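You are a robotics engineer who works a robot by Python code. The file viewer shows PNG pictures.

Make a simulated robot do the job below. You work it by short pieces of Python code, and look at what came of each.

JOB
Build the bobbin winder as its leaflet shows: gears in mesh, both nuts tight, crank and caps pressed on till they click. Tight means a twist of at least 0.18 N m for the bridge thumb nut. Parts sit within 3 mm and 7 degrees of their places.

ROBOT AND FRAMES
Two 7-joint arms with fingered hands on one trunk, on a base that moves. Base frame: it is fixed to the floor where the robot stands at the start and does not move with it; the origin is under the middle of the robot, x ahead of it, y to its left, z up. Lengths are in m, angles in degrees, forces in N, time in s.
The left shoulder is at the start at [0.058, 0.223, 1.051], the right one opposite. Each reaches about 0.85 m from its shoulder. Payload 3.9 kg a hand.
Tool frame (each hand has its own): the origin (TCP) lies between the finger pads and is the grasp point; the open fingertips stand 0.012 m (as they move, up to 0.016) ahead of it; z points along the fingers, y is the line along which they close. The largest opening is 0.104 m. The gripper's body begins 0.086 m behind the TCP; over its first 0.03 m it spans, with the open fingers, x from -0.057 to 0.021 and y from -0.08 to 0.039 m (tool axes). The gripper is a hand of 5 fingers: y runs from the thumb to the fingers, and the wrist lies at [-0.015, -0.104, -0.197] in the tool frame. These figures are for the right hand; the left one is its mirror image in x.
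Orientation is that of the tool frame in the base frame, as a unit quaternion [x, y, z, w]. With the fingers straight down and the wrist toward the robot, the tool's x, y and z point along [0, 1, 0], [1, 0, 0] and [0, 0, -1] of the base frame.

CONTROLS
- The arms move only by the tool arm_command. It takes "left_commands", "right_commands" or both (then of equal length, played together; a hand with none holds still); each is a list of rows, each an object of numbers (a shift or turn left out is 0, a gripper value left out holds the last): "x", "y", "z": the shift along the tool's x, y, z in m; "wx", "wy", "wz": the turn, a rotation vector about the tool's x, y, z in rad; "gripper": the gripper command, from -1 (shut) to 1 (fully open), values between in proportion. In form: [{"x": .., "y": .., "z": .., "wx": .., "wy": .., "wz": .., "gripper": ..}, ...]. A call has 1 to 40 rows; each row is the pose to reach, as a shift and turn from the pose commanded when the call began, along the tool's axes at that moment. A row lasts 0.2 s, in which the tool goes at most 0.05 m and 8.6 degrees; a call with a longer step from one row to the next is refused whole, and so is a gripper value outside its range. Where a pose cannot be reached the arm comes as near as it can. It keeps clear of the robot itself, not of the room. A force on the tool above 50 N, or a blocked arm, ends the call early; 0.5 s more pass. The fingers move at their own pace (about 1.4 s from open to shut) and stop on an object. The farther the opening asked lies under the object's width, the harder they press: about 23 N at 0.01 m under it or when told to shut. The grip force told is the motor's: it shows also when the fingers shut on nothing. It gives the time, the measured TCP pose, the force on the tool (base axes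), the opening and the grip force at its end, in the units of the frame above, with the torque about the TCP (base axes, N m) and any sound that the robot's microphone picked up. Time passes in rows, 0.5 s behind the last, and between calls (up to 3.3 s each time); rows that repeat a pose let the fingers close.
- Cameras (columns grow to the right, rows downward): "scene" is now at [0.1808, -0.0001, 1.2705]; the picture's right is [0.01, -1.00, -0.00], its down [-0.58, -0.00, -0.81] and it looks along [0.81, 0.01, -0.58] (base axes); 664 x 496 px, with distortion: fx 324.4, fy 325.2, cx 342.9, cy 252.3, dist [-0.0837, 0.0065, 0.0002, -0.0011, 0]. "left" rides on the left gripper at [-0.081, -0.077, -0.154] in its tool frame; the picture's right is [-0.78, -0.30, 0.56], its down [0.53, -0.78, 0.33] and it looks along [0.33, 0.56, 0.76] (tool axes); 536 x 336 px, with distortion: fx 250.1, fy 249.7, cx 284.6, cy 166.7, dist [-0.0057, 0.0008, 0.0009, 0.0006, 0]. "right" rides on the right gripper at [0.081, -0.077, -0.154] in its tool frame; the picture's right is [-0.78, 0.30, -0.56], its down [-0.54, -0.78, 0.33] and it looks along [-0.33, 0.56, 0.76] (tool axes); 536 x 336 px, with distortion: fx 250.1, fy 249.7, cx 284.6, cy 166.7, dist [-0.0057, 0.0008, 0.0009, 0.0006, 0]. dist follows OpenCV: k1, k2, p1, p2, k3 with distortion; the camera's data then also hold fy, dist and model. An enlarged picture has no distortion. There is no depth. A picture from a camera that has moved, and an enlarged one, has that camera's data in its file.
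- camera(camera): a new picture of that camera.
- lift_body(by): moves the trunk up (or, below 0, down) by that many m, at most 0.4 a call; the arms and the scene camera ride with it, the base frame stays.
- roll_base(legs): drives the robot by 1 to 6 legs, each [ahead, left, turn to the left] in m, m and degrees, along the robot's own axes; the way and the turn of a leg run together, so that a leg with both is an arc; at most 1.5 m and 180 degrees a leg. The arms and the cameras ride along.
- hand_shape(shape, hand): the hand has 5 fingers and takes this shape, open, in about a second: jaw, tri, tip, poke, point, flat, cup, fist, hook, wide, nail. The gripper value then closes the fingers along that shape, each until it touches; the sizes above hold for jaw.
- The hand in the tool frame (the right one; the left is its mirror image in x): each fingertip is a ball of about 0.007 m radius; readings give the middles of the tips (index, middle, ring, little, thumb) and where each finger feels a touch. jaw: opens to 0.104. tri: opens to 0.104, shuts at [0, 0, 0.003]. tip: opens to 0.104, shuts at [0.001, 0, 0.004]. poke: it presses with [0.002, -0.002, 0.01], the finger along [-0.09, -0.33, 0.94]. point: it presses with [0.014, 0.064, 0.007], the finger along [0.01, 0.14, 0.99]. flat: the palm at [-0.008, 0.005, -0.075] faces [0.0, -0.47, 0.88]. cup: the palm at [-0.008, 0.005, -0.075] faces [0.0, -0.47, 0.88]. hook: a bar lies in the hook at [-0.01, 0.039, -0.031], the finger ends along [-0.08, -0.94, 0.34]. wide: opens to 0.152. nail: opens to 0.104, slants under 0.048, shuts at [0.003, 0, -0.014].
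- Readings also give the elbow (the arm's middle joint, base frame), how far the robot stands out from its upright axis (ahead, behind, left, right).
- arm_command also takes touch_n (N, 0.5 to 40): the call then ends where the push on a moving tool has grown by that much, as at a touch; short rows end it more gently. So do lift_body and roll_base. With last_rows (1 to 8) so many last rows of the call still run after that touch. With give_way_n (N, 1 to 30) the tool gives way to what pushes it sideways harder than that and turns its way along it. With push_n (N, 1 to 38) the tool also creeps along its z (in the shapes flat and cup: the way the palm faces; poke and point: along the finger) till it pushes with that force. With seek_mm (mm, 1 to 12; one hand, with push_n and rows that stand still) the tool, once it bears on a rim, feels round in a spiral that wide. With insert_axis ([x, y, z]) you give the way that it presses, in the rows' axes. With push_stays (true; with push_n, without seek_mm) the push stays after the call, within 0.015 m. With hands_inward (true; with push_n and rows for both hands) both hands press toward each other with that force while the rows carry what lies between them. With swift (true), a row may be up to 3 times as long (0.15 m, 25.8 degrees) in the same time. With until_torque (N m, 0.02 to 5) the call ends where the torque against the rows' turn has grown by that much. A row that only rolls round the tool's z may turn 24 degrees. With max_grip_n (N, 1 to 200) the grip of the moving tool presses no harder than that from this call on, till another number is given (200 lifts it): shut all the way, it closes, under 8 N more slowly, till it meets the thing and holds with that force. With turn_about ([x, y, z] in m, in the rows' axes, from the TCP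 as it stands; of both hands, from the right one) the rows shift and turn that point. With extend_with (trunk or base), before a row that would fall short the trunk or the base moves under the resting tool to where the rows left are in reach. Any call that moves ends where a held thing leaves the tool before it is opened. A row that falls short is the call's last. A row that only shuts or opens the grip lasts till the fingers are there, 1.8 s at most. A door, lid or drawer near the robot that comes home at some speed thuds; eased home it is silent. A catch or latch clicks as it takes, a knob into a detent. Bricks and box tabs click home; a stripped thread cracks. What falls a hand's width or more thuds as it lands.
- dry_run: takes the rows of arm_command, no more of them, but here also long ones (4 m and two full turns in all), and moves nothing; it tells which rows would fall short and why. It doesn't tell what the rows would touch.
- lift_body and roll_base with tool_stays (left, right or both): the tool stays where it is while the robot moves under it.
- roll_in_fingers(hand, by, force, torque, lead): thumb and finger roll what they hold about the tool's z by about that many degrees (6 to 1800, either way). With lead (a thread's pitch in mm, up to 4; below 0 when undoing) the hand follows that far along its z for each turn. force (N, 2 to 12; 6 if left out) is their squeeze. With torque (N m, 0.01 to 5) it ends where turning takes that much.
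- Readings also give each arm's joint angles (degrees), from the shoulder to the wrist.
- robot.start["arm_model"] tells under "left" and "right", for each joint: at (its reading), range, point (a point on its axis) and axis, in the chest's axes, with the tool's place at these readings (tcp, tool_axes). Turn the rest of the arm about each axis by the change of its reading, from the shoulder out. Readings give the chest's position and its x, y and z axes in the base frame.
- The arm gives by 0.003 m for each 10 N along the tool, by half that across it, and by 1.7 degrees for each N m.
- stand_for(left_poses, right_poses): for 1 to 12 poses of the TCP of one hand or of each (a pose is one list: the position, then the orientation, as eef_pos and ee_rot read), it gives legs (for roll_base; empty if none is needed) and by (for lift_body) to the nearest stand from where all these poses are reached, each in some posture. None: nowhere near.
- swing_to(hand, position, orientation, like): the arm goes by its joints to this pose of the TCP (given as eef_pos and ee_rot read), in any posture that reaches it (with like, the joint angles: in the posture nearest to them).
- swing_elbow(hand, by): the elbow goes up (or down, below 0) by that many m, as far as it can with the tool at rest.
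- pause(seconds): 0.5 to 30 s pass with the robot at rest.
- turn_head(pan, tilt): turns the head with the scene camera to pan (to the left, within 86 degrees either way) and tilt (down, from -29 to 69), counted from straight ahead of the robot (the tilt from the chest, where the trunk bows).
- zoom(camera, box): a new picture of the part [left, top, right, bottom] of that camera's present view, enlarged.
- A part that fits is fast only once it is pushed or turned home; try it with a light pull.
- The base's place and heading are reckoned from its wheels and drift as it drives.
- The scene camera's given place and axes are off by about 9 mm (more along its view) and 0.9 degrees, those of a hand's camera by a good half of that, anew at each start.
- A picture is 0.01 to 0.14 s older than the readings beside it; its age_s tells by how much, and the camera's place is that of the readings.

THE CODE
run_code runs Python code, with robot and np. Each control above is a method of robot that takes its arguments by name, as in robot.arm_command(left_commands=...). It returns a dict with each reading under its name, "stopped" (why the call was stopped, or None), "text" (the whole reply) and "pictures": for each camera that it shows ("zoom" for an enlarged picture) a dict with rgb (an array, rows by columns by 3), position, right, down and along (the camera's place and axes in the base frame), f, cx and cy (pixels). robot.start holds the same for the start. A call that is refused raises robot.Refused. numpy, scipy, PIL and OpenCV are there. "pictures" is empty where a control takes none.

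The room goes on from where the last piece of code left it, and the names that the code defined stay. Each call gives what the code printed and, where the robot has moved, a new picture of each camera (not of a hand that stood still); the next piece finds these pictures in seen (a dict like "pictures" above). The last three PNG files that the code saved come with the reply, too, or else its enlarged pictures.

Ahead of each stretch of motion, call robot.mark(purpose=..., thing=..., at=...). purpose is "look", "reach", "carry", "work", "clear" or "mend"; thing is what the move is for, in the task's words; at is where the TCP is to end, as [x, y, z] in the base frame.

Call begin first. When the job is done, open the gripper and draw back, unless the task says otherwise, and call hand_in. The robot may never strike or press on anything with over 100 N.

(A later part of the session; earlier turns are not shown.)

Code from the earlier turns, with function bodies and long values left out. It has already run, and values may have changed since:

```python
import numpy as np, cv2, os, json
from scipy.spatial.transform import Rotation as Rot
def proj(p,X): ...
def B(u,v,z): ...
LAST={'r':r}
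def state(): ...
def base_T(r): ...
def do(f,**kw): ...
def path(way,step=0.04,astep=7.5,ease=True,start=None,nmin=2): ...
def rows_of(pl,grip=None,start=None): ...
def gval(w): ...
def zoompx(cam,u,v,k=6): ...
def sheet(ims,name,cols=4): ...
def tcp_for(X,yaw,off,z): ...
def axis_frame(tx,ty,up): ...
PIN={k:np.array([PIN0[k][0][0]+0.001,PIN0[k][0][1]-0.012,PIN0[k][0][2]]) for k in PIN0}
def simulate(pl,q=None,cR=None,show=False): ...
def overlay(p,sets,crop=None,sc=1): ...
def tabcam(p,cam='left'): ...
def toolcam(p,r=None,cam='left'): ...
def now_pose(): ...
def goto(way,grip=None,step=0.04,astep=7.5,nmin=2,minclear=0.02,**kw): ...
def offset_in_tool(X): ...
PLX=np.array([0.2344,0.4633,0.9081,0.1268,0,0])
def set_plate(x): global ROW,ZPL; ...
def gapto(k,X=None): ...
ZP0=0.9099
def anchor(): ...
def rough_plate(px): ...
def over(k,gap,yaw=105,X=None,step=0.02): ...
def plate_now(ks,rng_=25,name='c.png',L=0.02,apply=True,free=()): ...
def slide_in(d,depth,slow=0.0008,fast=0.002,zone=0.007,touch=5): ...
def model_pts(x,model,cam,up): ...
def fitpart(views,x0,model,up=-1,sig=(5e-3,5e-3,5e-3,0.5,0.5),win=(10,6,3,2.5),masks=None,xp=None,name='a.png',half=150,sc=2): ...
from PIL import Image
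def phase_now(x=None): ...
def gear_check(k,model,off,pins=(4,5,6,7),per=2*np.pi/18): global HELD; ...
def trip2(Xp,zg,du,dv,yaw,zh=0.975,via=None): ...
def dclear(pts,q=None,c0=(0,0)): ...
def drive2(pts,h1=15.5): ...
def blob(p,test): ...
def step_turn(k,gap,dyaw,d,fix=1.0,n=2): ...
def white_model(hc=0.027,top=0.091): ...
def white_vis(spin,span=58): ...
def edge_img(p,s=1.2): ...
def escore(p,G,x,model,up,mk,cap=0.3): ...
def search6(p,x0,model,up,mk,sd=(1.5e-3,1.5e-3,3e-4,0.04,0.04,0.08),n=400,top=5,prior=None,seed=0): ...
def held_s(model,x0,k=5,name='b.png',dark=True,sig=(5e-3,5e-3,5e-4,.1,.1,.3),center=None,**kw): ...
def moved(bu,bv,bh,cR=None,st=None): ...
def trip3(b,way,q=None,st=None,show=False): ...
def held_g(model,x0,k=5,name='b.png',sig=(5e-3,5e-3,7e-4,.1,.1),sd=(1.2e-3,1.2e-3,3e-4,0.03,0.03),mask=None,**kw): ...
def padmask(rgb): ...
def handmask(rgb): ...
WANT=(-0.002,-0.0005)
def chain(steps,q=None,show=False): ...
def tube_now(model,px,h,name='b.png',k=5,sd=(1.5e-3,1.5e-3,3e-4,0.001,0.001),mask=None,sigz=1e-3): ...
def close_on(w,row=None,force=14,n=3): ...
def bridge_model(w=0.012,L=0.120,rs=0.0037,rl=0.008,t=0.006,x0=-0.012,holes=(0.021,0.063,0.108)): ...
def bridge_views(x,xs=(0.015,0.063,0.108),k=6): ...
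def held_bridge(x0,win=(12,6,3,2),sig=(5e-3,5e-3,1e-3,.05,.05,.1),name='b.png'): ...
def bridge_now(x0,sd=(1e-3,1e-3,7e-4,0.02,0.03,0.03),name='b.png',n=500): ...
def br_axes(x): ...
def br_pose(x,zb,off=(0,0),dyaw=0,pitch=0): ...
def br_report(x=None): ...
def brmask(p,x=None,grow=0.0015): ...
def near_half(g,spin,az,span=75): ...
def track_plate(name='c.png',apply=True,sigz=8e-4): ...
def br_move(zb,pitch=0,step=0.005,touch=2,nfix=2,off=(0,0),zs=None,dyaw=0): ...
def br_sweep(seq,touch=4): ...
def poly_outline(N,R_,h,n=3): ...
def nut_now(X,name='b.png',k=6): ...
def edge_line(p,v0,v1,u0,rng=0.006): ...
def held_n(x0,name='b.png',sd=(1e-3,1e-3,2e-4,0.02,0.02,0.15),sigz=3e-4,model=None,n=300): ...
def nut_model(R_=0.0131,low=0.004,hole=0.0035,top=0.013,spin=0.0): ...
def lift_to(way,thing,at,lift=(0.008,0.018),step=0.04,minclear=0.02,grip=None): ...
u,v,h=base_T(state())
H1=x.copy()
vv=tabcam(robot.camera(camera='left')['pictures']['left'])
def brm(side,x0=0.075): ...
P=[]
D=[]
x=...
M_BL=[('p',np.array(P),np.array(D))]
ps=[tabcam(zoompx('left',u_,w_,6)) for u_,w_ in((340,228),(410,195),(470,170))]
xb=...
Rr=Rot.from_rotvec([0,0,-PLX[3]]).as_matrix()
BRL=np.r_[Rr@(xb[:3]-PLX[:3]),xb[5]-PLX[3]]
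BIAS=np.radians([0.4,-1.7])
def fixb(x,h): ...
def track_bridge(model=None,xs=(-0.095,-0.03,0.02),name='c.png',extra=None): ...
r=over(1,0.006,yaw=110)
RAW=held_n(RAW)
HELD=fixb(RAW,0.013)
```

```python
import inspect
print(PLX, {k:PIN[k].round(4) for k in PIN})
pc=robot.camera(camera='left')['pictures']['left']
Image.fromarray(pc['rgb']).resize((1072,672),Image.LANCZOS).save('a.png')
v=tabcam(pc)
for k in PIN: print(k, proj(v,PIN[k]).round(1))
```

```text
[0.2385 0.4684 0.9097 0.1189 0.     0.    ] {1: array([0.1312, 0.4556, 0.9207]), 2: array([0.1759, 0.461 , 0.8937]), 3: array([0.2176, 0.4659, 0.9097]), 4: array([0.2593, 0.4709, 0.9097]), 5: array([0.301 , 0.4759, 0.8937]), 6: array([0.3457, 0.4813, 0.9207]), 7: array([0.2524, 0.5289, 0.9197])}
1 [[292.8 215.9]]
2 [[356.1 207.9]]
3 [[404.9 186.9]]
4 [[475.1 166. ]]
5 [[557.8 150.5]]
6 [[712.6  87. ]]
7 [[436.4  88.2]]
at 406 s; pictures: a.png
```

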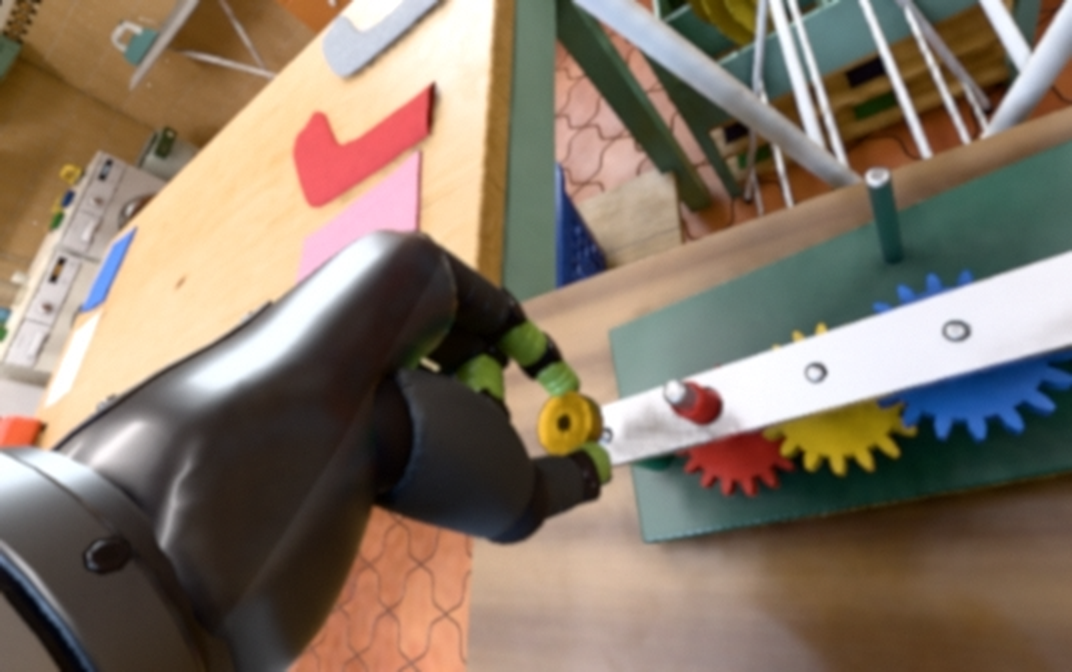

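```python
x=plate_now([3,4,7],L=0.002)
RAW=held_n(RAW);HELD=fixb(RAW,0.013);d=gapto(1)
print(RAW)
p=tabcam(zoompx('left',297,215,6))
th=np.linspace(0,2*np.pi,40)
cs=[np.c_[PIN[1][0]+r*np.cos(th),PIN[1][1]+r*np.sin(th),np.full(40,z)] for r,z in [(0.003,PIN[1][2]),(0.003,0.9074),(0.0042,0.9074)]]
im=overlay(p,cs,sc=2)
print(type(im))
sheet([im],'a.png',1)
```

```text
plate [0.2397 0.4682 0.9105] row 6.61 tilt [ 0.12 -0.01] moved [ 1.2 -0.2  0.8] resid [-0.8  0.3  0.3 -2.5  0.3  1.4  0.7 -0.4  0.7 -0. ] 
   search [np.float64(0.885), np.float64(0.882), np.float64(0.879)]
fit [ 0.4 -0.5 12. ] tilt/spin [   1.4   -2.2 -176.2] sd [0.2 0.3 0.3] [0.9 0.8 2.4] med px 0.15 87
   pin - part (mm) [-1.28  0.62 -5.8 ] lean [0.1 0. ]
[ 0.0004 -0.0005  0.012   0.0236 -0.0382 -3.0747]
<class 'numpy.ndarray'>
at 406 s; pictures: c.png, b.png, a.png
```

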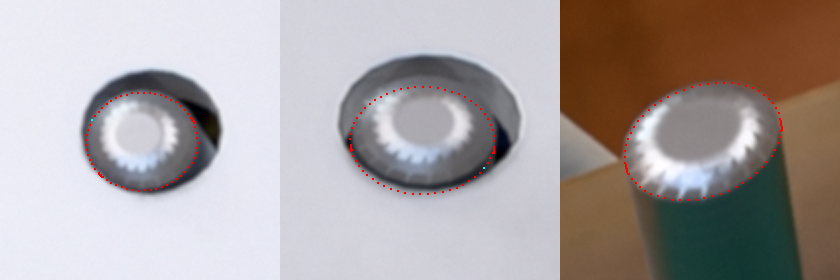

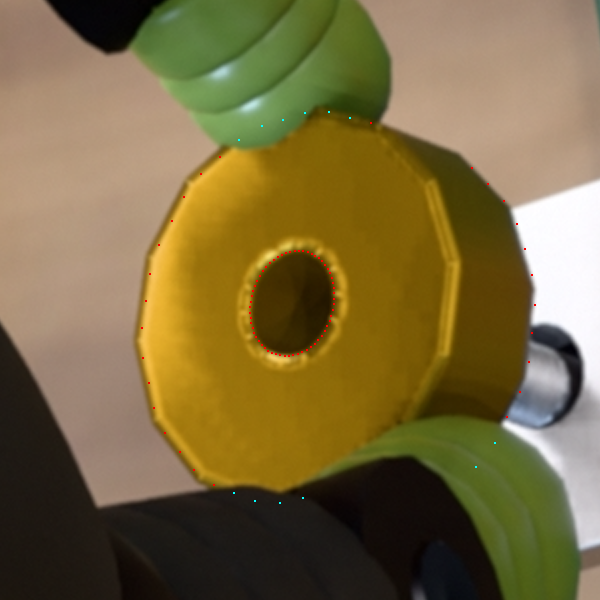

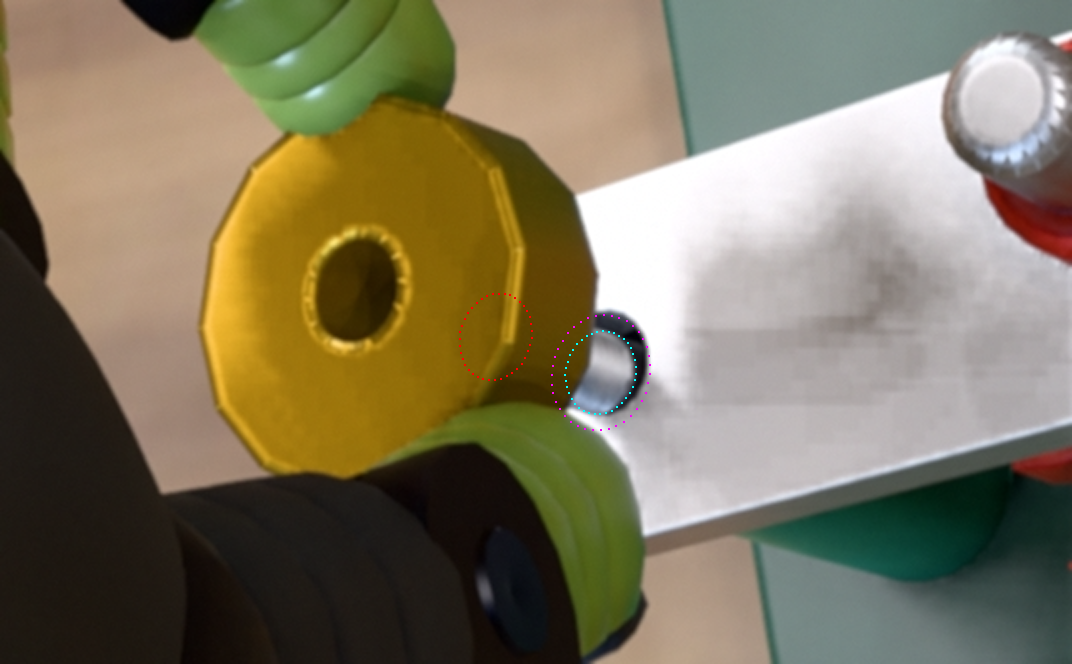

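```python
robot.mark(purpose='carry',thing='thumb nut',at=list(B(PIN[1][0],PIN[1][1],0.92)))
r=step_turn(1,0.002,0,d)
x=plate_now([3,4,7],L=0.002,name=None)
RAW=held_n(RAW);HELD=fixb(RAW,0.013);d=gapto(1)
def show1(k=1,name='a.png'):
    v=tabcam(robot.camera(camera='left')['pictures']['left'])
    p=tabcam(zoompx('left',*proj(v,PIN[k]-[0,0,0.005])[0],6))
    th=np.linspace(0,2*np.pi,40)
    cs=[np.c_[PIN[k][0]+r*np.cos(th),PIN[k][1]+r*np.sin(th),np.full(40,z)] for r,z in [(0.003,PIN[k][2]),(0.003,PIN[k][2]-0.0135)]]
    sheet([overlay(p,cs,sc=2)],name,1)
show1()
```

```text
stop None | t 407.0 | p [0.1308 0.4552 0.9355] yaw 109.9 tiltvec [-0.62  0.61] | F [-0.1 -0.4 -0.4] Tq [0.014 0.017 0.   ] | w 0.0186 gf 5.2
   q [3.9, 114.3, -75.2, 89.4, 57.4, -24.8, 122.3] elbow [0.107 0.188 1.381] clear 0.065 chest [ 0.206 -0.332  1.264]
   extra {'left_touch': [[0.0009, 0.0131, 0.004], None, None, None, [0.0022, -0.0124, 0.0022]], "left joints allow a turn about the tool's z of": [110.0, -110.0]}
   plate [0.2389 0.4685 0.9099] row 6.56 tilt [ 0.1 -0. ] moved [-0.8  0.3 -0.6] resid [-1.7  0.4  0.5 -2.5  0.3  1.  -0.  -0.1  0.6 -0. ] 
   search [np.float64(0.892), np.float64(0.889), np.float64(0.888)]
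fit [ 0.6 -0.3 12. ] tilt/spin [   1.    -2.  -180.3] sd [0.2 0.3 0.3] [0.9 0.8 2.8] med px 0.19 87
   pin - part (mm) [ 0.95  0.23 -1.94] lean [ 0.3 -0.2]
at 407 s; pictures: scene, left, b.png, a.png
```

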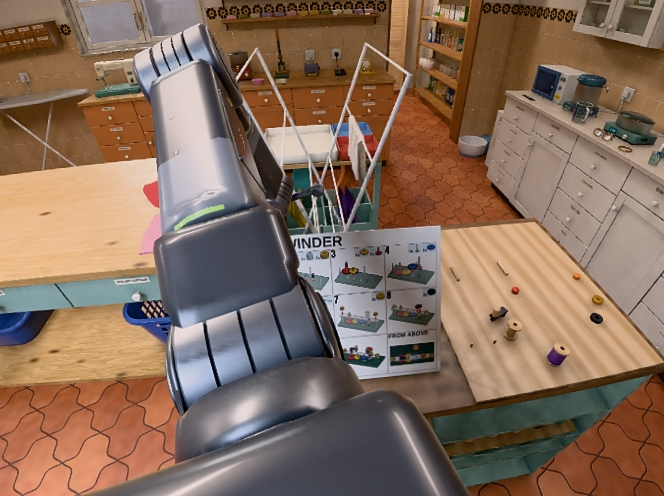

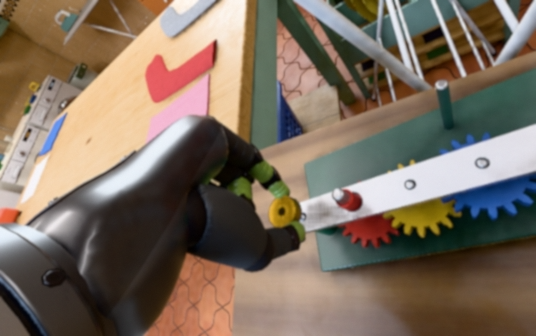

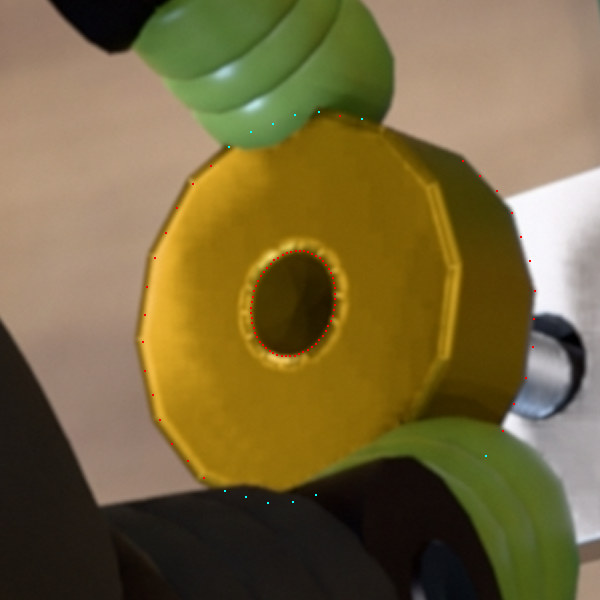

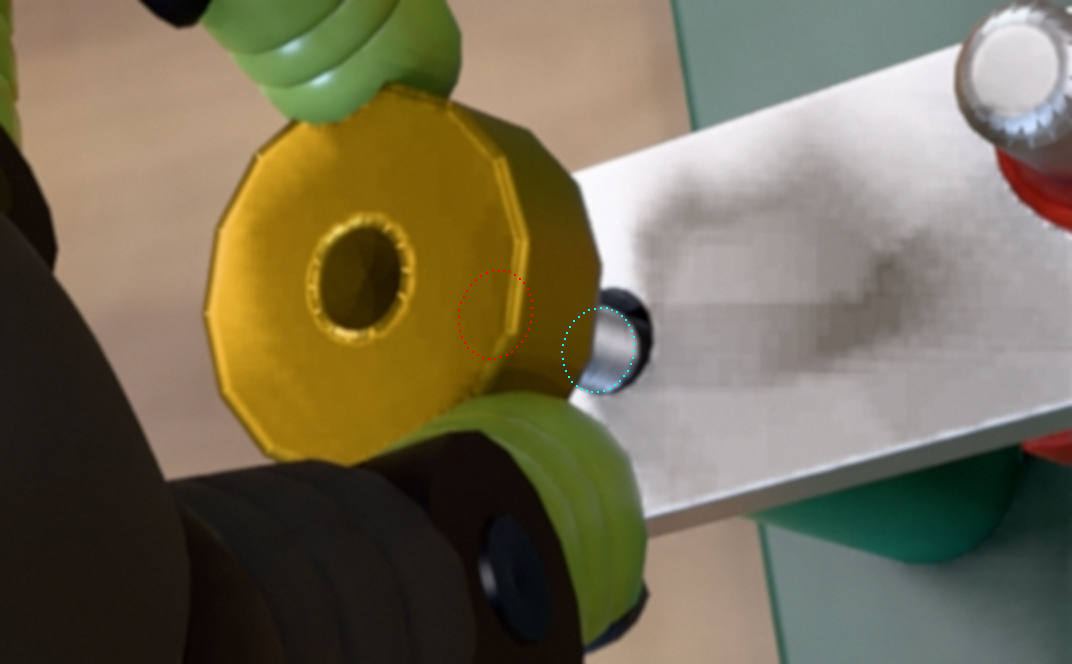

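```python
d2=np.array([0.0007,0.0002,d[2]])
z0=now_pose()[0][2]
r=slide_in(d2,0.0145,touch=2.5)
print('sank',(z0-now_pose()[0][2])*1e3)
print(r['text'][-700:])
x=plate_now([3,4,7],L=0.002,name=None)
RAW=held_n(RAW,sigz=1e-3);HELD=fixb(RAW,0.013);d=gapto(1)
show1()
```

```text
stop stopped in row 14 (left hand): the force on the tool changed by as much as was asked; the commanded pose now lies on the row's line, as far along as the tool got | t 410.2 | p [0.1329 0.4561 0.9231] yaw 109.9 tiltvec [-0.67  0.72] | F [ 0.6 -0.4 -0.8] Tq [-0.009 -0.004  0.03 ] | w 0.021 gf 4.7
   q [4.5, 112.3, -75.4, 88.3, 55.6, -25.5, 123.5] elbow [0.102 0.193 1.372] clear 0.06 chest [ 0.206 -0.332  1.264]
   extra {'left_touch': [[0.001, 0.0131, 0.0041], None, None, None, [0.0011, -0.0126, 0.0035]], "left joints allow a turn about the tool's z of": [110.0, -100.0], 'stopped in row 14 (left hand)': "the force on the tool changed by as much as was asked; the commanded pose now lies on the row's line, as far along as the tool got"}
sank 11.442831366797579
281, 0.0595, -0.0002], [-0.0428, 0.0581, -0.0185], [0.0002, -0.0588, 0.0025]]
right_joint angles: [49.0, 99.6, -12.0, 105.8, 99.3, -87.7, 13.7]
right_elbow: [0.1323, -1.264, 1.3151]
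left joints allow a turn about the tool's z of: [110.0, -100.0]
trunk travel left (down, up): [-0.378, 0.013]
robot x, y, heading: [0.2369, -0.7252, -9.2]
stands out: [0.408, 0.313, 0.825, 0.61]
chest position: [0.2056, -0.7204, 1.2643]
chest axes: [[0.9863, -0.1647, 0.0002], [0.1647, 0.9863, -0.0006], [-0.0001, 0.0007, 1.0]]
head pan, tilt: [68.0, 39.9]
stopped in row 14 (left hand): the force on the tool changed by as much as was asked; the commanded pose now lies on the row's line, as far along as the tool got
   plate [0.2387 0.4693 0.9106] row 6.60 tilt [ 0.17 -0.01] moved [-0.2  0.8  0.7] resid [-1.   0.3  0.3 -3.2  0.5  1.5  0.8  0.1  1.  -0.1] 
   search [np.float64(0.872), np.float64(0.872), np.float64(0.87)]
fit [ 1.4 -0.4 11.9] tilt/spin [   1.5   -1.1 -198.4] sd [0.4 0.4 0.6] [0.9 0.8 2.7] med px 0.18 87
   pin - part (mm) [ 0.58  0.09 10.05] lean [1.1 0.5]
at 410 s; pictures: scene, left, b.png, a.png
```

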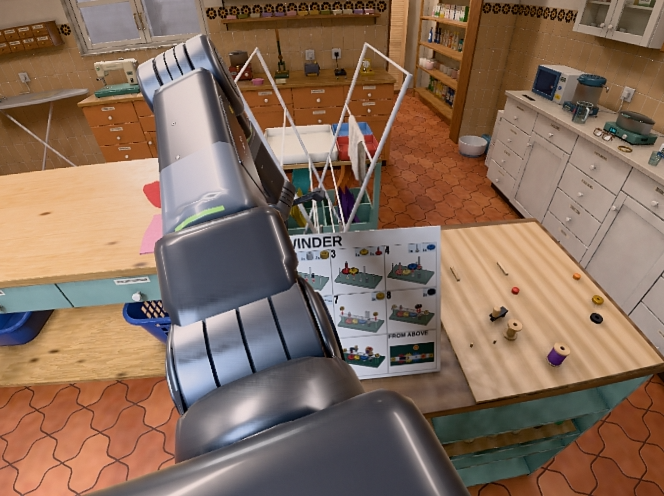

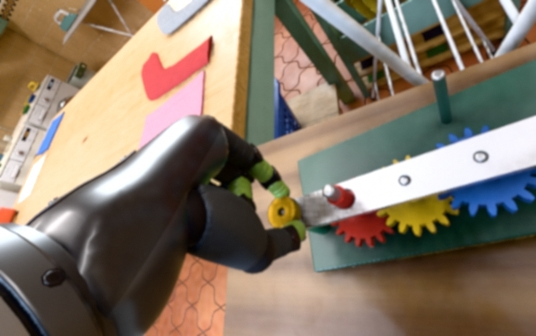

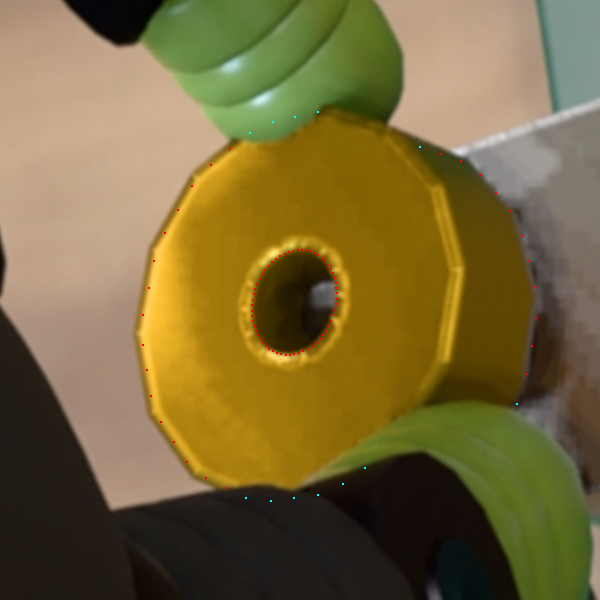

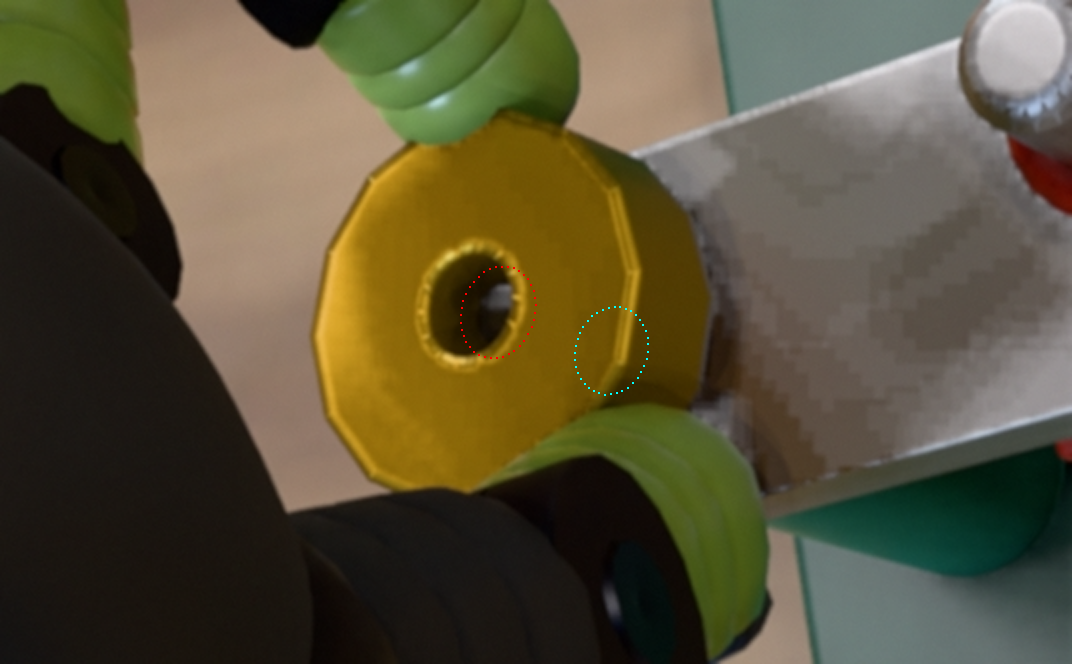

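```python
robot.mark(purpose='work',thing='thumb nut',at=list(B(PIN[1][0],PIN[1][1],0.92)))
p0=now_pose()[0].copy()
r=do('roll_in_fingers',hand='left',by=360,lead=1.0,torque=0.22,force=6)
print(r['text'][:1500]); print(r['text'][-500:])
print('moved',(now_pose()[0]-p0)*1e3)
x=plate_now([3,4,7],L=0.002,name=None)
RAW=held_n(RAW,sigz=1.5e-3,sd=(1.5e-3,1.5e-3,1e-3,0.01,0.01,0.25));HELD=fixb(RAW,0.013);d=gapto(1)
show1()
```

```text
stop None | t 434.6 | p [0.1315 0.4554 0.9221] yaw 109.9 tiltvec [-0.77  0.67] | F [0.2 0.8 0.2] Tq [ 0.017 -0.014 -0.01 ] | w 0.0306 gf 0.1
   q [4.5, 112.2, -75.5, 88.2, 55.5, -25.5, 123.5] elbow [0.103 0.192 1.372] clear 0.06 chest [ 0.206 -0.332  1.264]
   extra {'fingers rolled': 359.0, 'strokes': 12}
time: 434.6
left_eef_pos: [0.4686, 0.0254, 0.9221]
left_ee_rot: [0.043, 0.999, 0.008, -0.004]
left_force: [0.5, 0.6, 0.2]
left_torque: [0.01, -0.02, -0.01]
left_gripper_width: 0.0306
left_gripper_force: 0.1
left_shape: tip
left_fingertips: [[0.0007, 0.0217, 0.0035], [0.0081, -0.0033, -0.0497], [0.0248, -0.0062, -0.0587], [0.0365, -0.0073, -0.0647], [0.0001, -0.0219, 0.0033]]
left_joint angles: [4.5, 112.2, -75.5, 88.2, 55.5, -25.5, 123.5]
left_elbow: [0.3318, -0.2018, 1.3721]
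right_eef_pos: [0.4853, -1.2528, 1.2868]
right_ee_rot: [0.763, 0.647, 0.001, -0.001]
right_force: [-0.3, 0.2, 0.3]
right_torque: [0.0, 0.0, -0.01]
right_gripper_width: 0.1037
right_gripper_force: 0.0
right_shape: jaw
right_fingertips: [[0.0062, 0.0579, 0.0028], [-0.011, 0.0587, 0.0036], [-0.0281, 0.0595, -0.0002], [-0.0428, 0.0581, -0.0185], [0.0002, -0.0588, 0.0025]]
right_joint angles: [48.9, 99.6, -12.0, 105.8, 99.3, -87.7, 13.7]
right_elbow: [0.1323, -1.264, 1.3151]
trunk travel left (down, up): [-0.378, 0.013]
robot x, y, heading: [0.2368, -0.7252, -9.2]
stands out: [0.408, 0.313, 0.829, 0.61]
chest position: [0.2057, -0.7205, 1.2643]
chest axes: [[0.9864, -0.1646, 0.0002], [0.1646, 0.9864, -0.0005], [-0.0001, 0.0006, 1.0]]
head pan, tilt: [68.0, 39.9]
fingers rolled: 359.0
strokes: 12
595, -0.0002], [-0.0428, 0.0581, -0.0185], [0.0002, -0.0588, 0.0025]]
right_joint angles: [48.9, 99.6, -12.0, 105.8, 99.3, -87.7, 13.7]
right_elbow: [0.1323, -1.264, 1.3151]
trunk travel left (down, up): [-0.378, 0.013]
robot x, y, heading: [0.2368, -0.7252, -9.2]
stands out: [0.408, 0.313, 0.829, 0.61]
chest position: [0.2057, -0.7205, 1.2643]
chest axes: [[0.9864, -0.1646, 0.0002], [0.1646, 0.9864, -0.0005], [-0.0001, 0.0006, 1.0]]
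head pan, tilt: [68.0, 39.9]
fingers rolled: 359.0
strokes: 12
moved [ 0.9489 -0.6996 -1.6067]
   plate [0.2403 0.4684 0.9099] row 6.58 tilt [ 0.12 -0.  ] moved [ 1.6 -0.9 -0.7] resid [-1.4  0.4  0.4 -2.6  0.4  0.9 -0.  -0.   0.7 -0. ] 
   search [np.float64(0.965), np.float64(0.959), np.float64(0.945)]
fit [ 0.5 -0.8 12.2] tilt/spin [   0.7   -1.4 -203.2] sd [0.5 0.5 0.8] [0.8 0.7 2.2] med px 0.24 94
   pin - part (mm) [ 0.22 -0.07 11.32] lean [ 1.  -0.4]
at 435 s; pictures: scene, left, b.png, a.png
```

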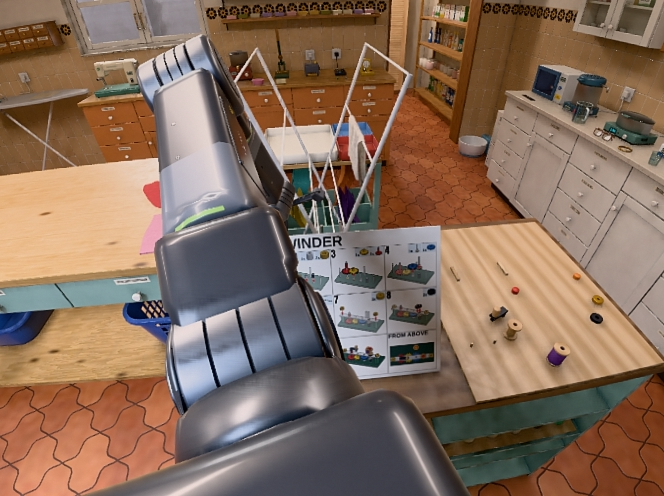

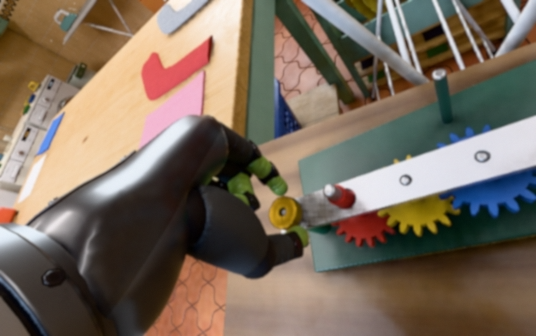

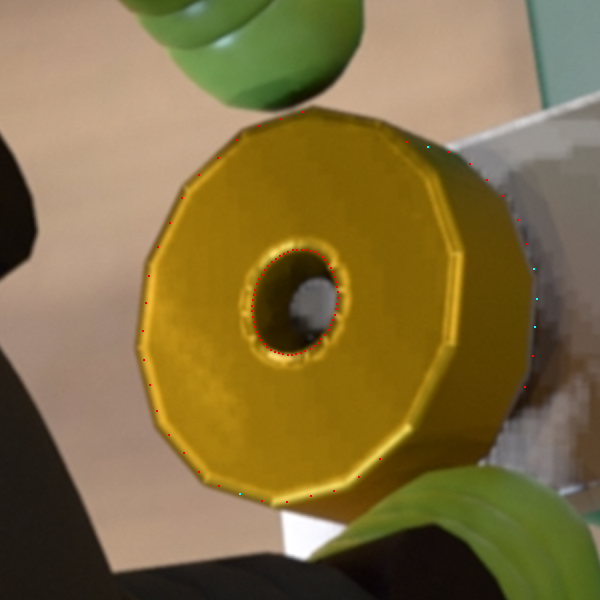

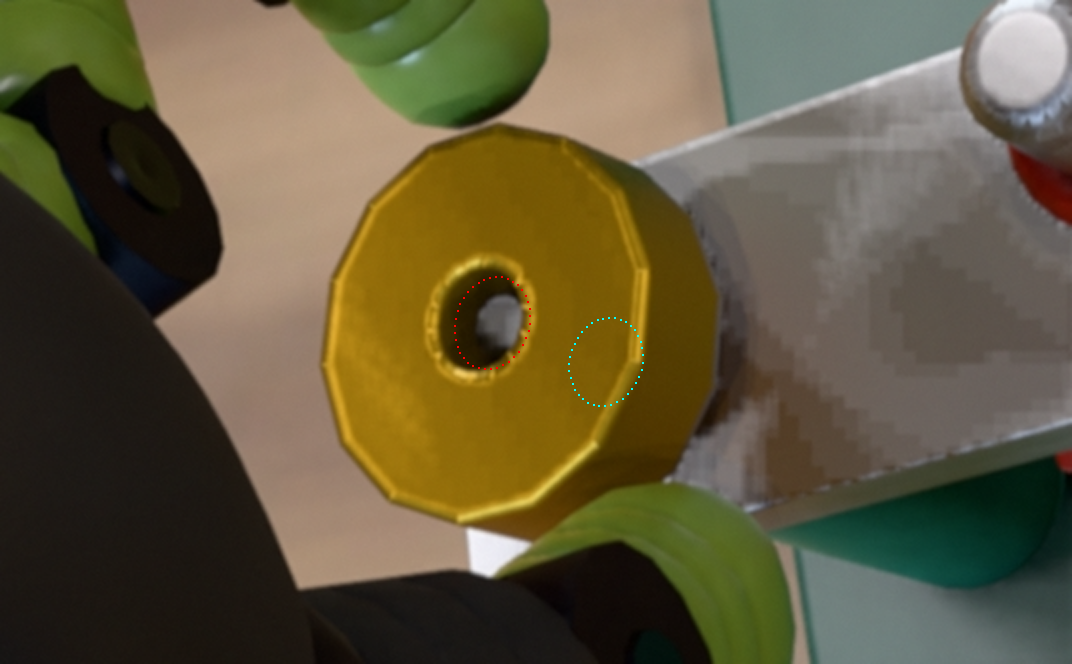

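```python
p0=now_pose()[0].copy()
r=do('roll_in_fingers',hand='left',by=900,lead=1.2,torque=0.24,force=6)
print(r['text'][-400:])
print('moved',(now_pose()[0]-p0)*1e3)
x=plate_now([3,4,7],L=0.002,name=None)
RAW=held_n(RAW,sigz=1.5e-3,sd=(1.5e-3,1.5e-3,1e-3,0.01,0.01,0.25));HELD=fixb(RAW,0.013);d=gapto(1)
show1()
```

```text
stop it turns too hard, or the strokes slip, at about 0.22 N m | t 531.3 | p [0.1425 0.4602 0.9185] yaw 129.7 tiltvec [-0.23  0.8 ] | F [0.5 0.1 0. ] Tq [-0.013  0.005  0.01 ] | w 0.0414 gf 0.1
   q [5.4, 108.0, -67.3, 83.7, 71.3, -42.8, 122.2] elbow [0.105 0.2   1.347] clear 0.069 chest [ 0.206 -0.332  1.264]
   extra {'fingers rolled': 893.0, 'strokes': 26}
4, 1.3151]
trunk travel left (down, up): [-0.378, 0.013]
robot x, y, heading: [0.2368, -0.7252, -9.2]
stands out: [0.408, 0.313, 0.831, 0.61]
chest position: [0.2058, -0.7205, 1.2643]
chest axes: [[0.9863, -0.1647, 0.0001], [0.1647, 0.9863, -0.0006], [0.0, 0.0006, 1.0]]
head pan, tilt: [68.0, 39.9]
fingers rolled: 893.0
strokes: 26
stopped: it turns too hard, or the strokes slip, at about 0.22 N m
moved [11.2519  3.4866 -4.2079]
   plate [0.2401 0.4701 0.9089] row 6.72 tilt [ 0.01 -0.01] moved [-0.3  1.8 -1. ] resid [-0.5 -0.4  0.5  0.2 -0.2  0.1 -1.3  0.2  0.1 -0.1] 
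   search [np.float64(0.407), np.float64(0.402), np.float64(0.4)]
fit [-2.  -3.4 12. ] tilt/spin [  -1.    -3.  -201.6] sd [0.5 0.6 0.9] [1.2 1.  2.8] med px 0.77 54
   pin - part (mm) [-15.36  -1.44  14.33] lean [-0.  -2.6]
at 531 s; pictures: scene, left, b.png, a.png
```

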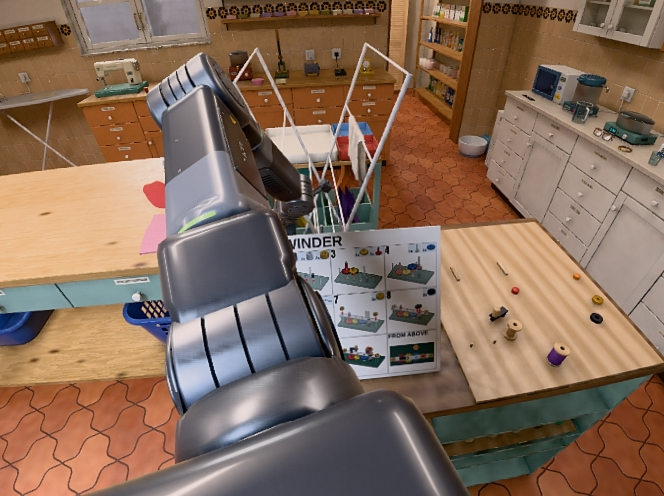

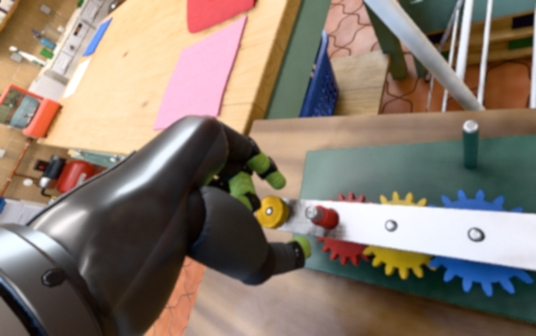

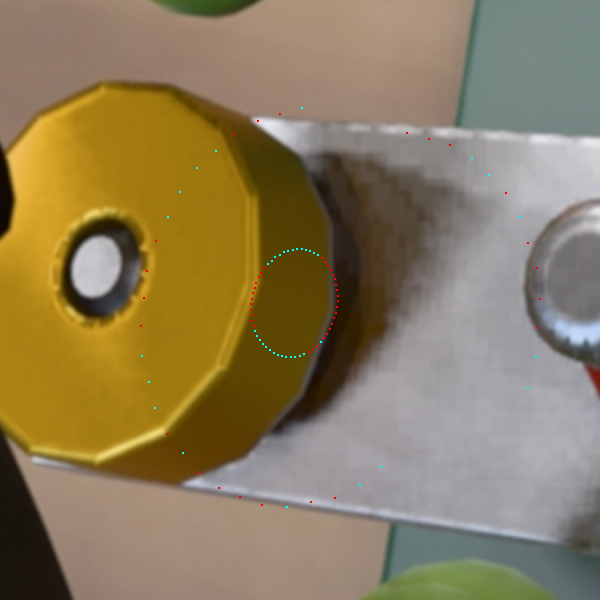

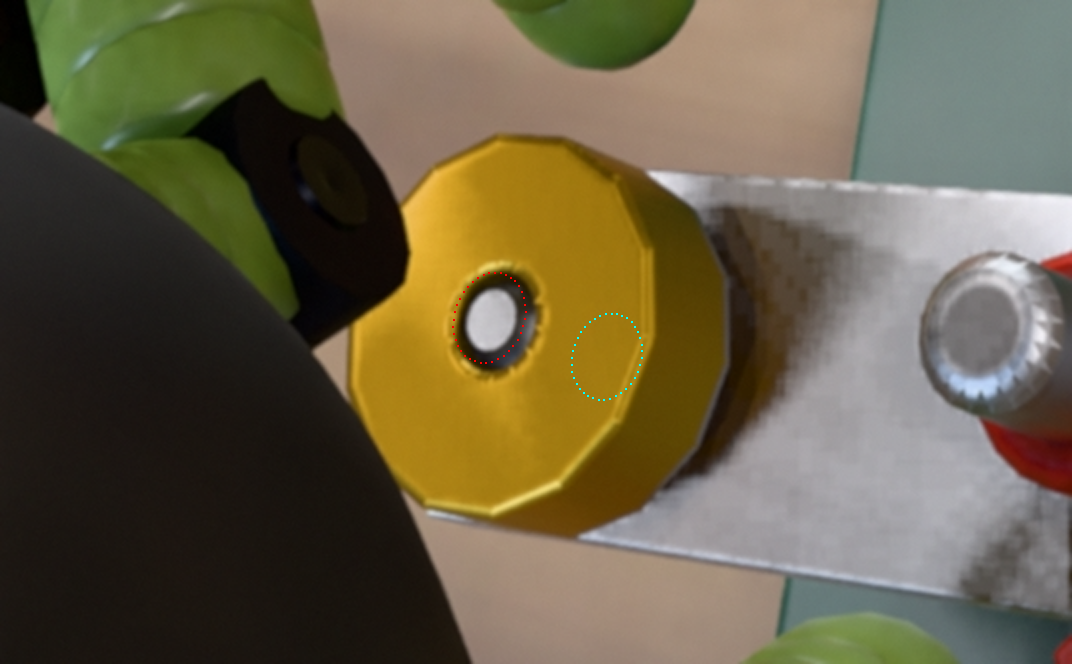

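```python
Xn=nut_now(np.r_[PIN[1][:2],PIN[1][2]-0.0135])
print(Xn,PIN[1])
print(WANT)
```

```text
fit [133.  457.4 906.4] tilt/spin [ 0.   0.  -6.7] sd [0.1 0.  0. ] [0.  0.  2.4] med px 0.42 92
[ 0.133   0.4574  0.9064  0.      0.     -0.1168] [0.1328 0.4575 0.9199]
(-0.002, -0.0005)
at 531 s; pictures: b.png
```

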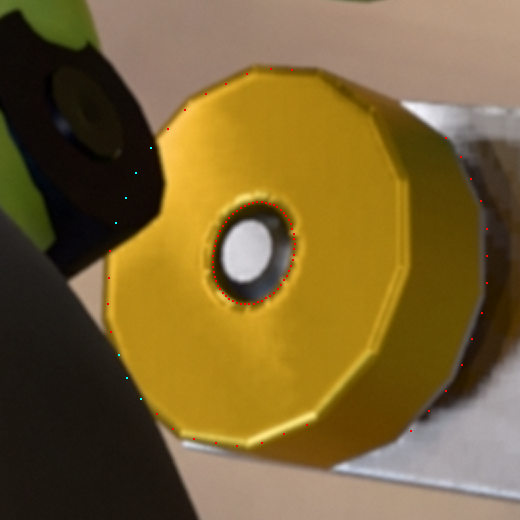

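```python
zc=now_pose()[0][2]
P1=tcp_for(Xn[:3],125,WANT,zc)
robot.mark(purpose='reach',thing='thumb nut',at=list(B(*P1)))
pl=path([(P1+[0,0,0.012],125),(P1,125),(P1,70)],start=now_pose(),step=0.01)
print(simulate(pl))
r=goto([(P1+[0,0,0.012],125)],step=0.012)
r=do('hand_shape',shape='tri',hand='left')
r=goto([(P1+[0,0,0.012],125),(P1,125)],grip=gval(0.04),step=0.004,nmin=2)
print(r['left_fingertips'])
Xn=nut_now(Xn[:3]);print('nut in tool',offset_in_tool(Xn[:3])*1e3)
```

```text
(array([  38.6302,  112.8711, -103.5155,   81.726 ,   15.3441,    1.0004,  117.215 ]), 0.058, np.float64(8.3))
   plan: rows 2 q [  6. 111. -71.  86.  71. -37. 120.] clear 0.071 max dq 3.2
stop None | t 532.2 | p [0.1291 0.455  0.9302] yaw 125.2 tiltvec [-0.47  0.13] | F [ 0.5  0.3 -0.3] Tq [ 0.027 -0.01  -0.01 ] | w 0.0414 gf 0.0
   q [5.5, 111.6, -71.3, 86.5, 70.9, -36.9, 120.2] elbow [0.102 0.192 1.366] clear 0.071 chest [ 0.206 -0.332  1.264]
   extra {"left joints allow a turn about the tool's z of": [130.0, -90.0]}
stop None | t 533.1 | p [0.1291 0.455  0.9299] yaw 125.4 tiltvec [-0.47  0.13] | F [-0.4  0.1 -0.4] Tq [-0.004  0.031  0.03 ] | w 0.0942 gf 0.0
   q [5.5, 111.6, -71.3, 86.5, 71.0, -36.9, 120.2] elbow [0.102 0.192 1.366] clear 0.071 chest [ 0.206 -0.332  1.264]
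   plan: rows 6 q [  5. 110. -71.  85.  70. -37. 121.] clear 0.066 max dq 0.5
stop None | t 535.0 | p [0.1302 0.4555 0.9178] yaw 124.8 tiltvec [ 0.16 -0.04] | F [ 0.2  0.4 -0.3] Tq [ 0.013 -0.005  0.03 ] | w 0.0394 gf 0.0
   q [5.5, 109.8, -71.8, 85.1, 69.7, -35.8, 121.0] elbow [0.101 0.196 1.358] clear 0.067 chest [ 0.206 -0.332  1.264]
   extra {"left joints allow a turn about the tool's z of": [120.0, -90.0]}
[[-0.0086, 0.0269, 0.0035], [0.0068, 0.0256, 0.0045], [0.0246, -0.007, -0.0553], [0.0367, -0.0082, -0.0619], [-0.0003, -0.0278, 0.0029]]
fit [132.9 456.4 906.4] tilt/spin [ 0.  -0.   2.6] sd [0.1 0.  0. ] [0.  0.  2.6] med px 0.44 90
nut in tool [-1.1339 -0.6835 10.0905]
at 535 s; pictures: scene, left, b.png
```

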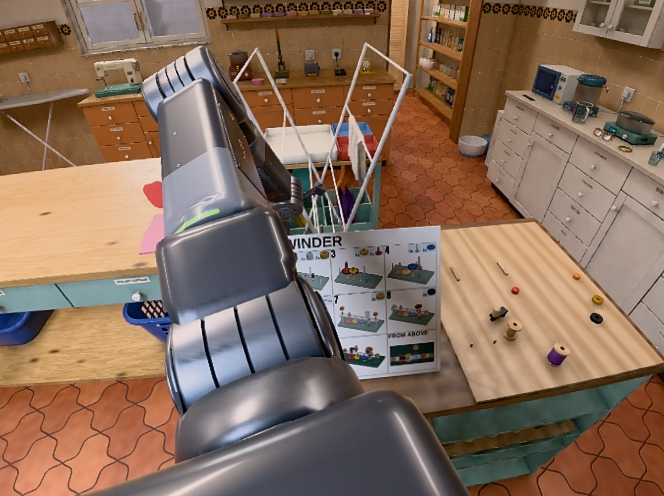

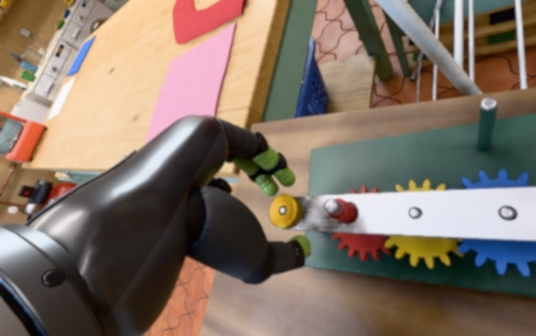

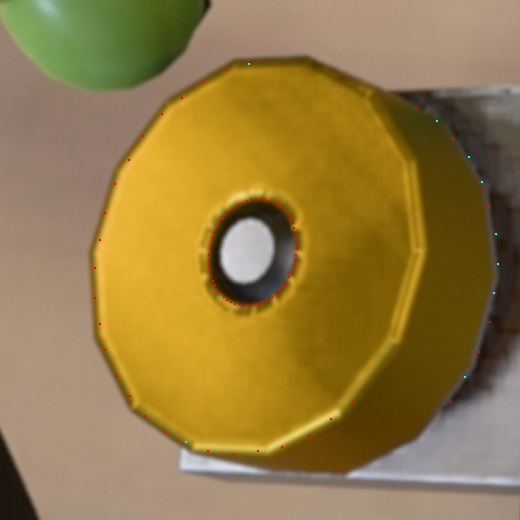

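```python
x=plate_now([3,4,7],L=0.002,name=None)
Xn=nut_now(np.r_[PIN[1][:2],PIN[1][2]-0.0135],name=None);o=offset_in_tool(Xn[:3]);print('nut in tool',o*1e3)
LAST['nutA']=LAST['part']
robot.mark(purpose='work',thing='thumb nut',at=list(B(*now_pose()[0])))
r=close_on(0.009,dict(x=float(o[0]-WANT[0])*0.7,y=float(o[1]-WANT[1]),z=float(o[2]-0.0122)),force=24,n=2)
r=do('pause',seconds=0.5)
print(r['left_force'],r['left_torque'],r['left_fingertips'])
```

```text
plate [0.2403 0.469  0.9094] row 6.73 tilt [-0.05  0.01] moved [ 0.3 -1.1  0.5] resid [ 0.3 -0.1 -0.2  0.5 -0.1 -0.4 -0.6  0.  -0.3  0.1] 
fit [133.4 456.3 907. ] tilt/spin [-0.  -0.  -7.5] sd [0.1 0.  0. ] [0.  0.  2.8] med px 0.56 89
nut in tool [-1.508  -1.0608  9.4912]
stop None | t 536.6 | p [0.1284 0.4568 0.9193] yaw 124.7 tiltvec [ 0.06 -0.1 ] | F [-0.2  0.  -0.1] Tq [ 0.041  0.03  -0.02 ] | w 0.0153 gf 14.0
   q [5.5, 110.0, -71.8, 85.3, 69.9, -35.8, 120.8] elbow [0.102 0.195 1.357] clear 0.067 chest [ 0.206 -0.332  1.264]
   extra {'left_mean force': [0.43, 0.55, -0.05], 'left_touch': [[-0.0054, 0.0109, 0.004], [0.0056, 0.0125, 0.0038], None, None, [0.0003, -0.0123, 0.0028]], 'right_mean force': [0.17, 0.05, -0.26], "left joints allow a turn about the tool's z of": [120.0, -90.0]}
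   tips [[-0.0096, 0.0128, 0.0043], [0.0094, 0.015, 0.004], [0.025, -0.0071, -0.0623], [0.0358, -0.0068, -0.0683], [0.0008, -0.0164, 0.0027]]
stop None | t 537.1 | p [0.1286 0.4568 0.9193] yaw 124.7 tiltvec [ 0.06 -0.1 ] | F [0.2 0.6 0.3] Tq [0.018 0.008 0.   ] | w 0.0156 gf 15.3
   q [5.5, 110.0, -71.8, 85.3, 69.8, -35.8, 120.9] elbow [0.102 0.195 1.357] clear 0.067 chest [ 0.206 -0.332  1.264]
   extra {'left_mean force': [0.6, -0.1, 0.09], 'left_touch': [[-0.0052, 0.0112, 0.0038], [0.007, 0.0113, 0.0035], None, None, [-0.0003, -0.0121, 0.0039]], 'right_mean force': [0.02, 0.03, -0.01]}
[0.4, 0.5, 0.3] [0.02, 0.0, 0.0] [[-0.0096, 0.0128, 0.0043], [0.0094, 0.015, 0.004], [0.0255, -0.0046, -0.0648], [0.0367, -0.0061, -0.0701], [0.0008, -0.0164, 0.0027]]
at 537 s; pictures: scene, left, 1658_zoom.png, 1659_zoom.png, 1661_zoom.png
```

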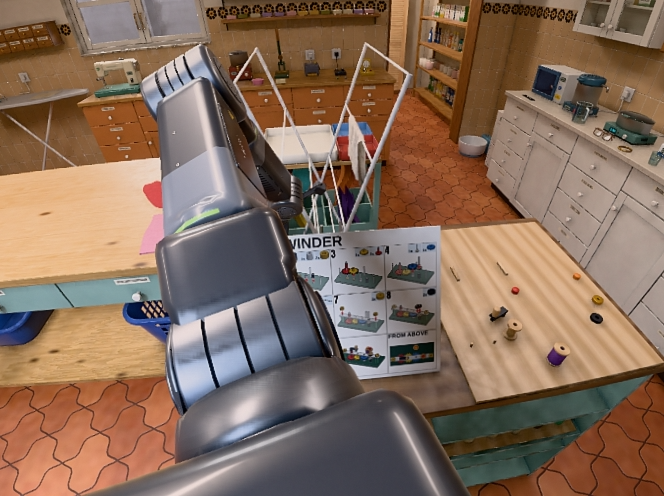

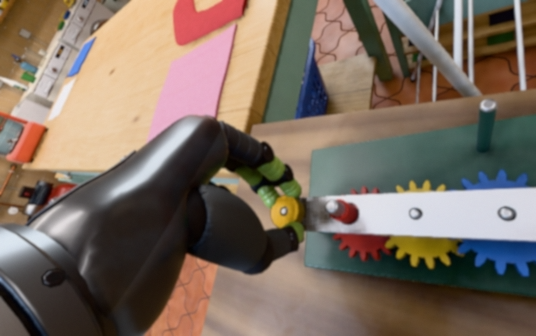

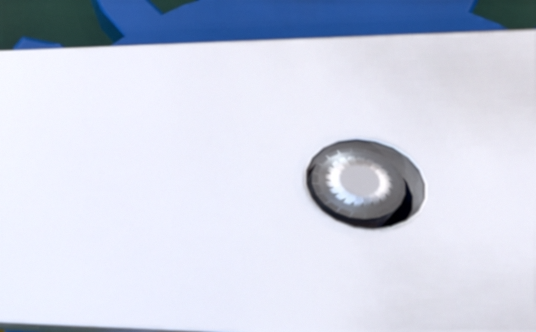

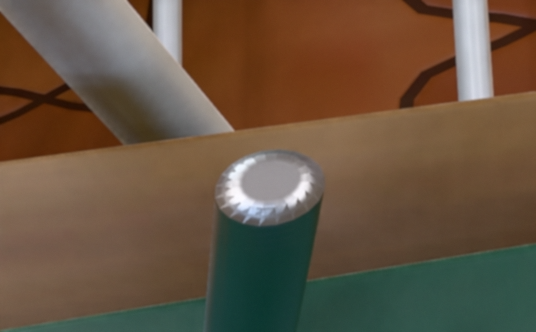

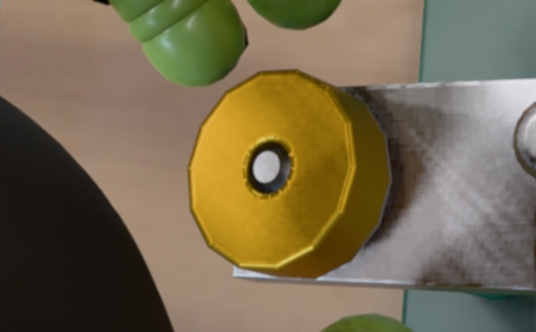

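```python
def twist(deg,tq,step=1.5,w=0.004):
    n=int(round(deg/step));rows=[dict(wz=float(np.radians(step*(i+1))),gripper=gval(w)) for i in range(n)]
    r=do('arm_command',left_commands=rows,until_torque=tq)
    st=[robot.camera(camera='left') for _ in range(1)]
    return r
def nutpic(name=None):
    v=toolcam(robot.camera(camera='left')['pictures']['left']);p=zoompx('left',*proj(v,np.array([0,0,0.004]))[0],6);return p['rgb']
A=nutpic()
r=twist(48,0.25)
Bp=nutpic()
sheet([A,Bp],'a.png',2)
print(r['left_fingertips'])
s=state();print(s.keys() if isinstance(s,dict) else s)
```

```text
stop stopped in row 21 (left hand): the torque grew by the amount asked; the commanded pose is now the measured one | t 543.6 | p [0.1287 0.4566 0.9191] yaw 97.8 tiltvec [0.19 0.17] | F [-1.4 -0.  -0.3] Tq [-0.004  0.031  0.2  ] | w 0.0135 gf 21.5
   q [13.3, 112.4, -84.9, 87.6, 42.0, -16.4, 124.0] elbow [0.085 0.188 1.368] clear 0.058 chest [ 0.205 -0.332  1.264]
   extra {'left_touch': [[-0.0063, 0.0105, 0.0047], [0.006, 0.011, 0.0033], None, None, [0.0016, -0.0118, 0.0031]], "left joints allow a turn about the tool's z of": [90.0, -120.0], 'stopped in row 21 (left hand)': 'the torque grew by the amount asked; the commanded pose is now the measured one'}
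[[-0.0083, 0.013, 0.0043], [0.0095, 0.0143, 0.0032], [0.0246, -0.004, -0.0663], [0.0367, -0.0061, -0.0701], [0.0001, -0.0164, 0.0028]]
dict_keys(['stopped', 'text', 'time', 'left_eef_pos', 'left_ee_rot', 'left_force', 'left_torque', 'left_gripper_width', 'left_gripper_force', 'left_shape', 'left_fingertips', 'left_touch', 'left_joint angles', 'left_elbow', 'right_eef_pos', 'right_ee_rot', 'right_force', 'right_torque', 'right_gripper_width', 'right_gripper_force', 'right_shape', 'right_fingertips', 'right_joint angles', 'right_elbow', "left joints allow a turn about the tool's z of", 'trunk travel left (down, up)', 'robot x, y, heading', 'stands out', 'chest position', 'chest axes', 'head pan, tilt', 'stopped in row 21 (left hand)', 'pictures'])
at 544 s; pictures: scene, left, a.png
```

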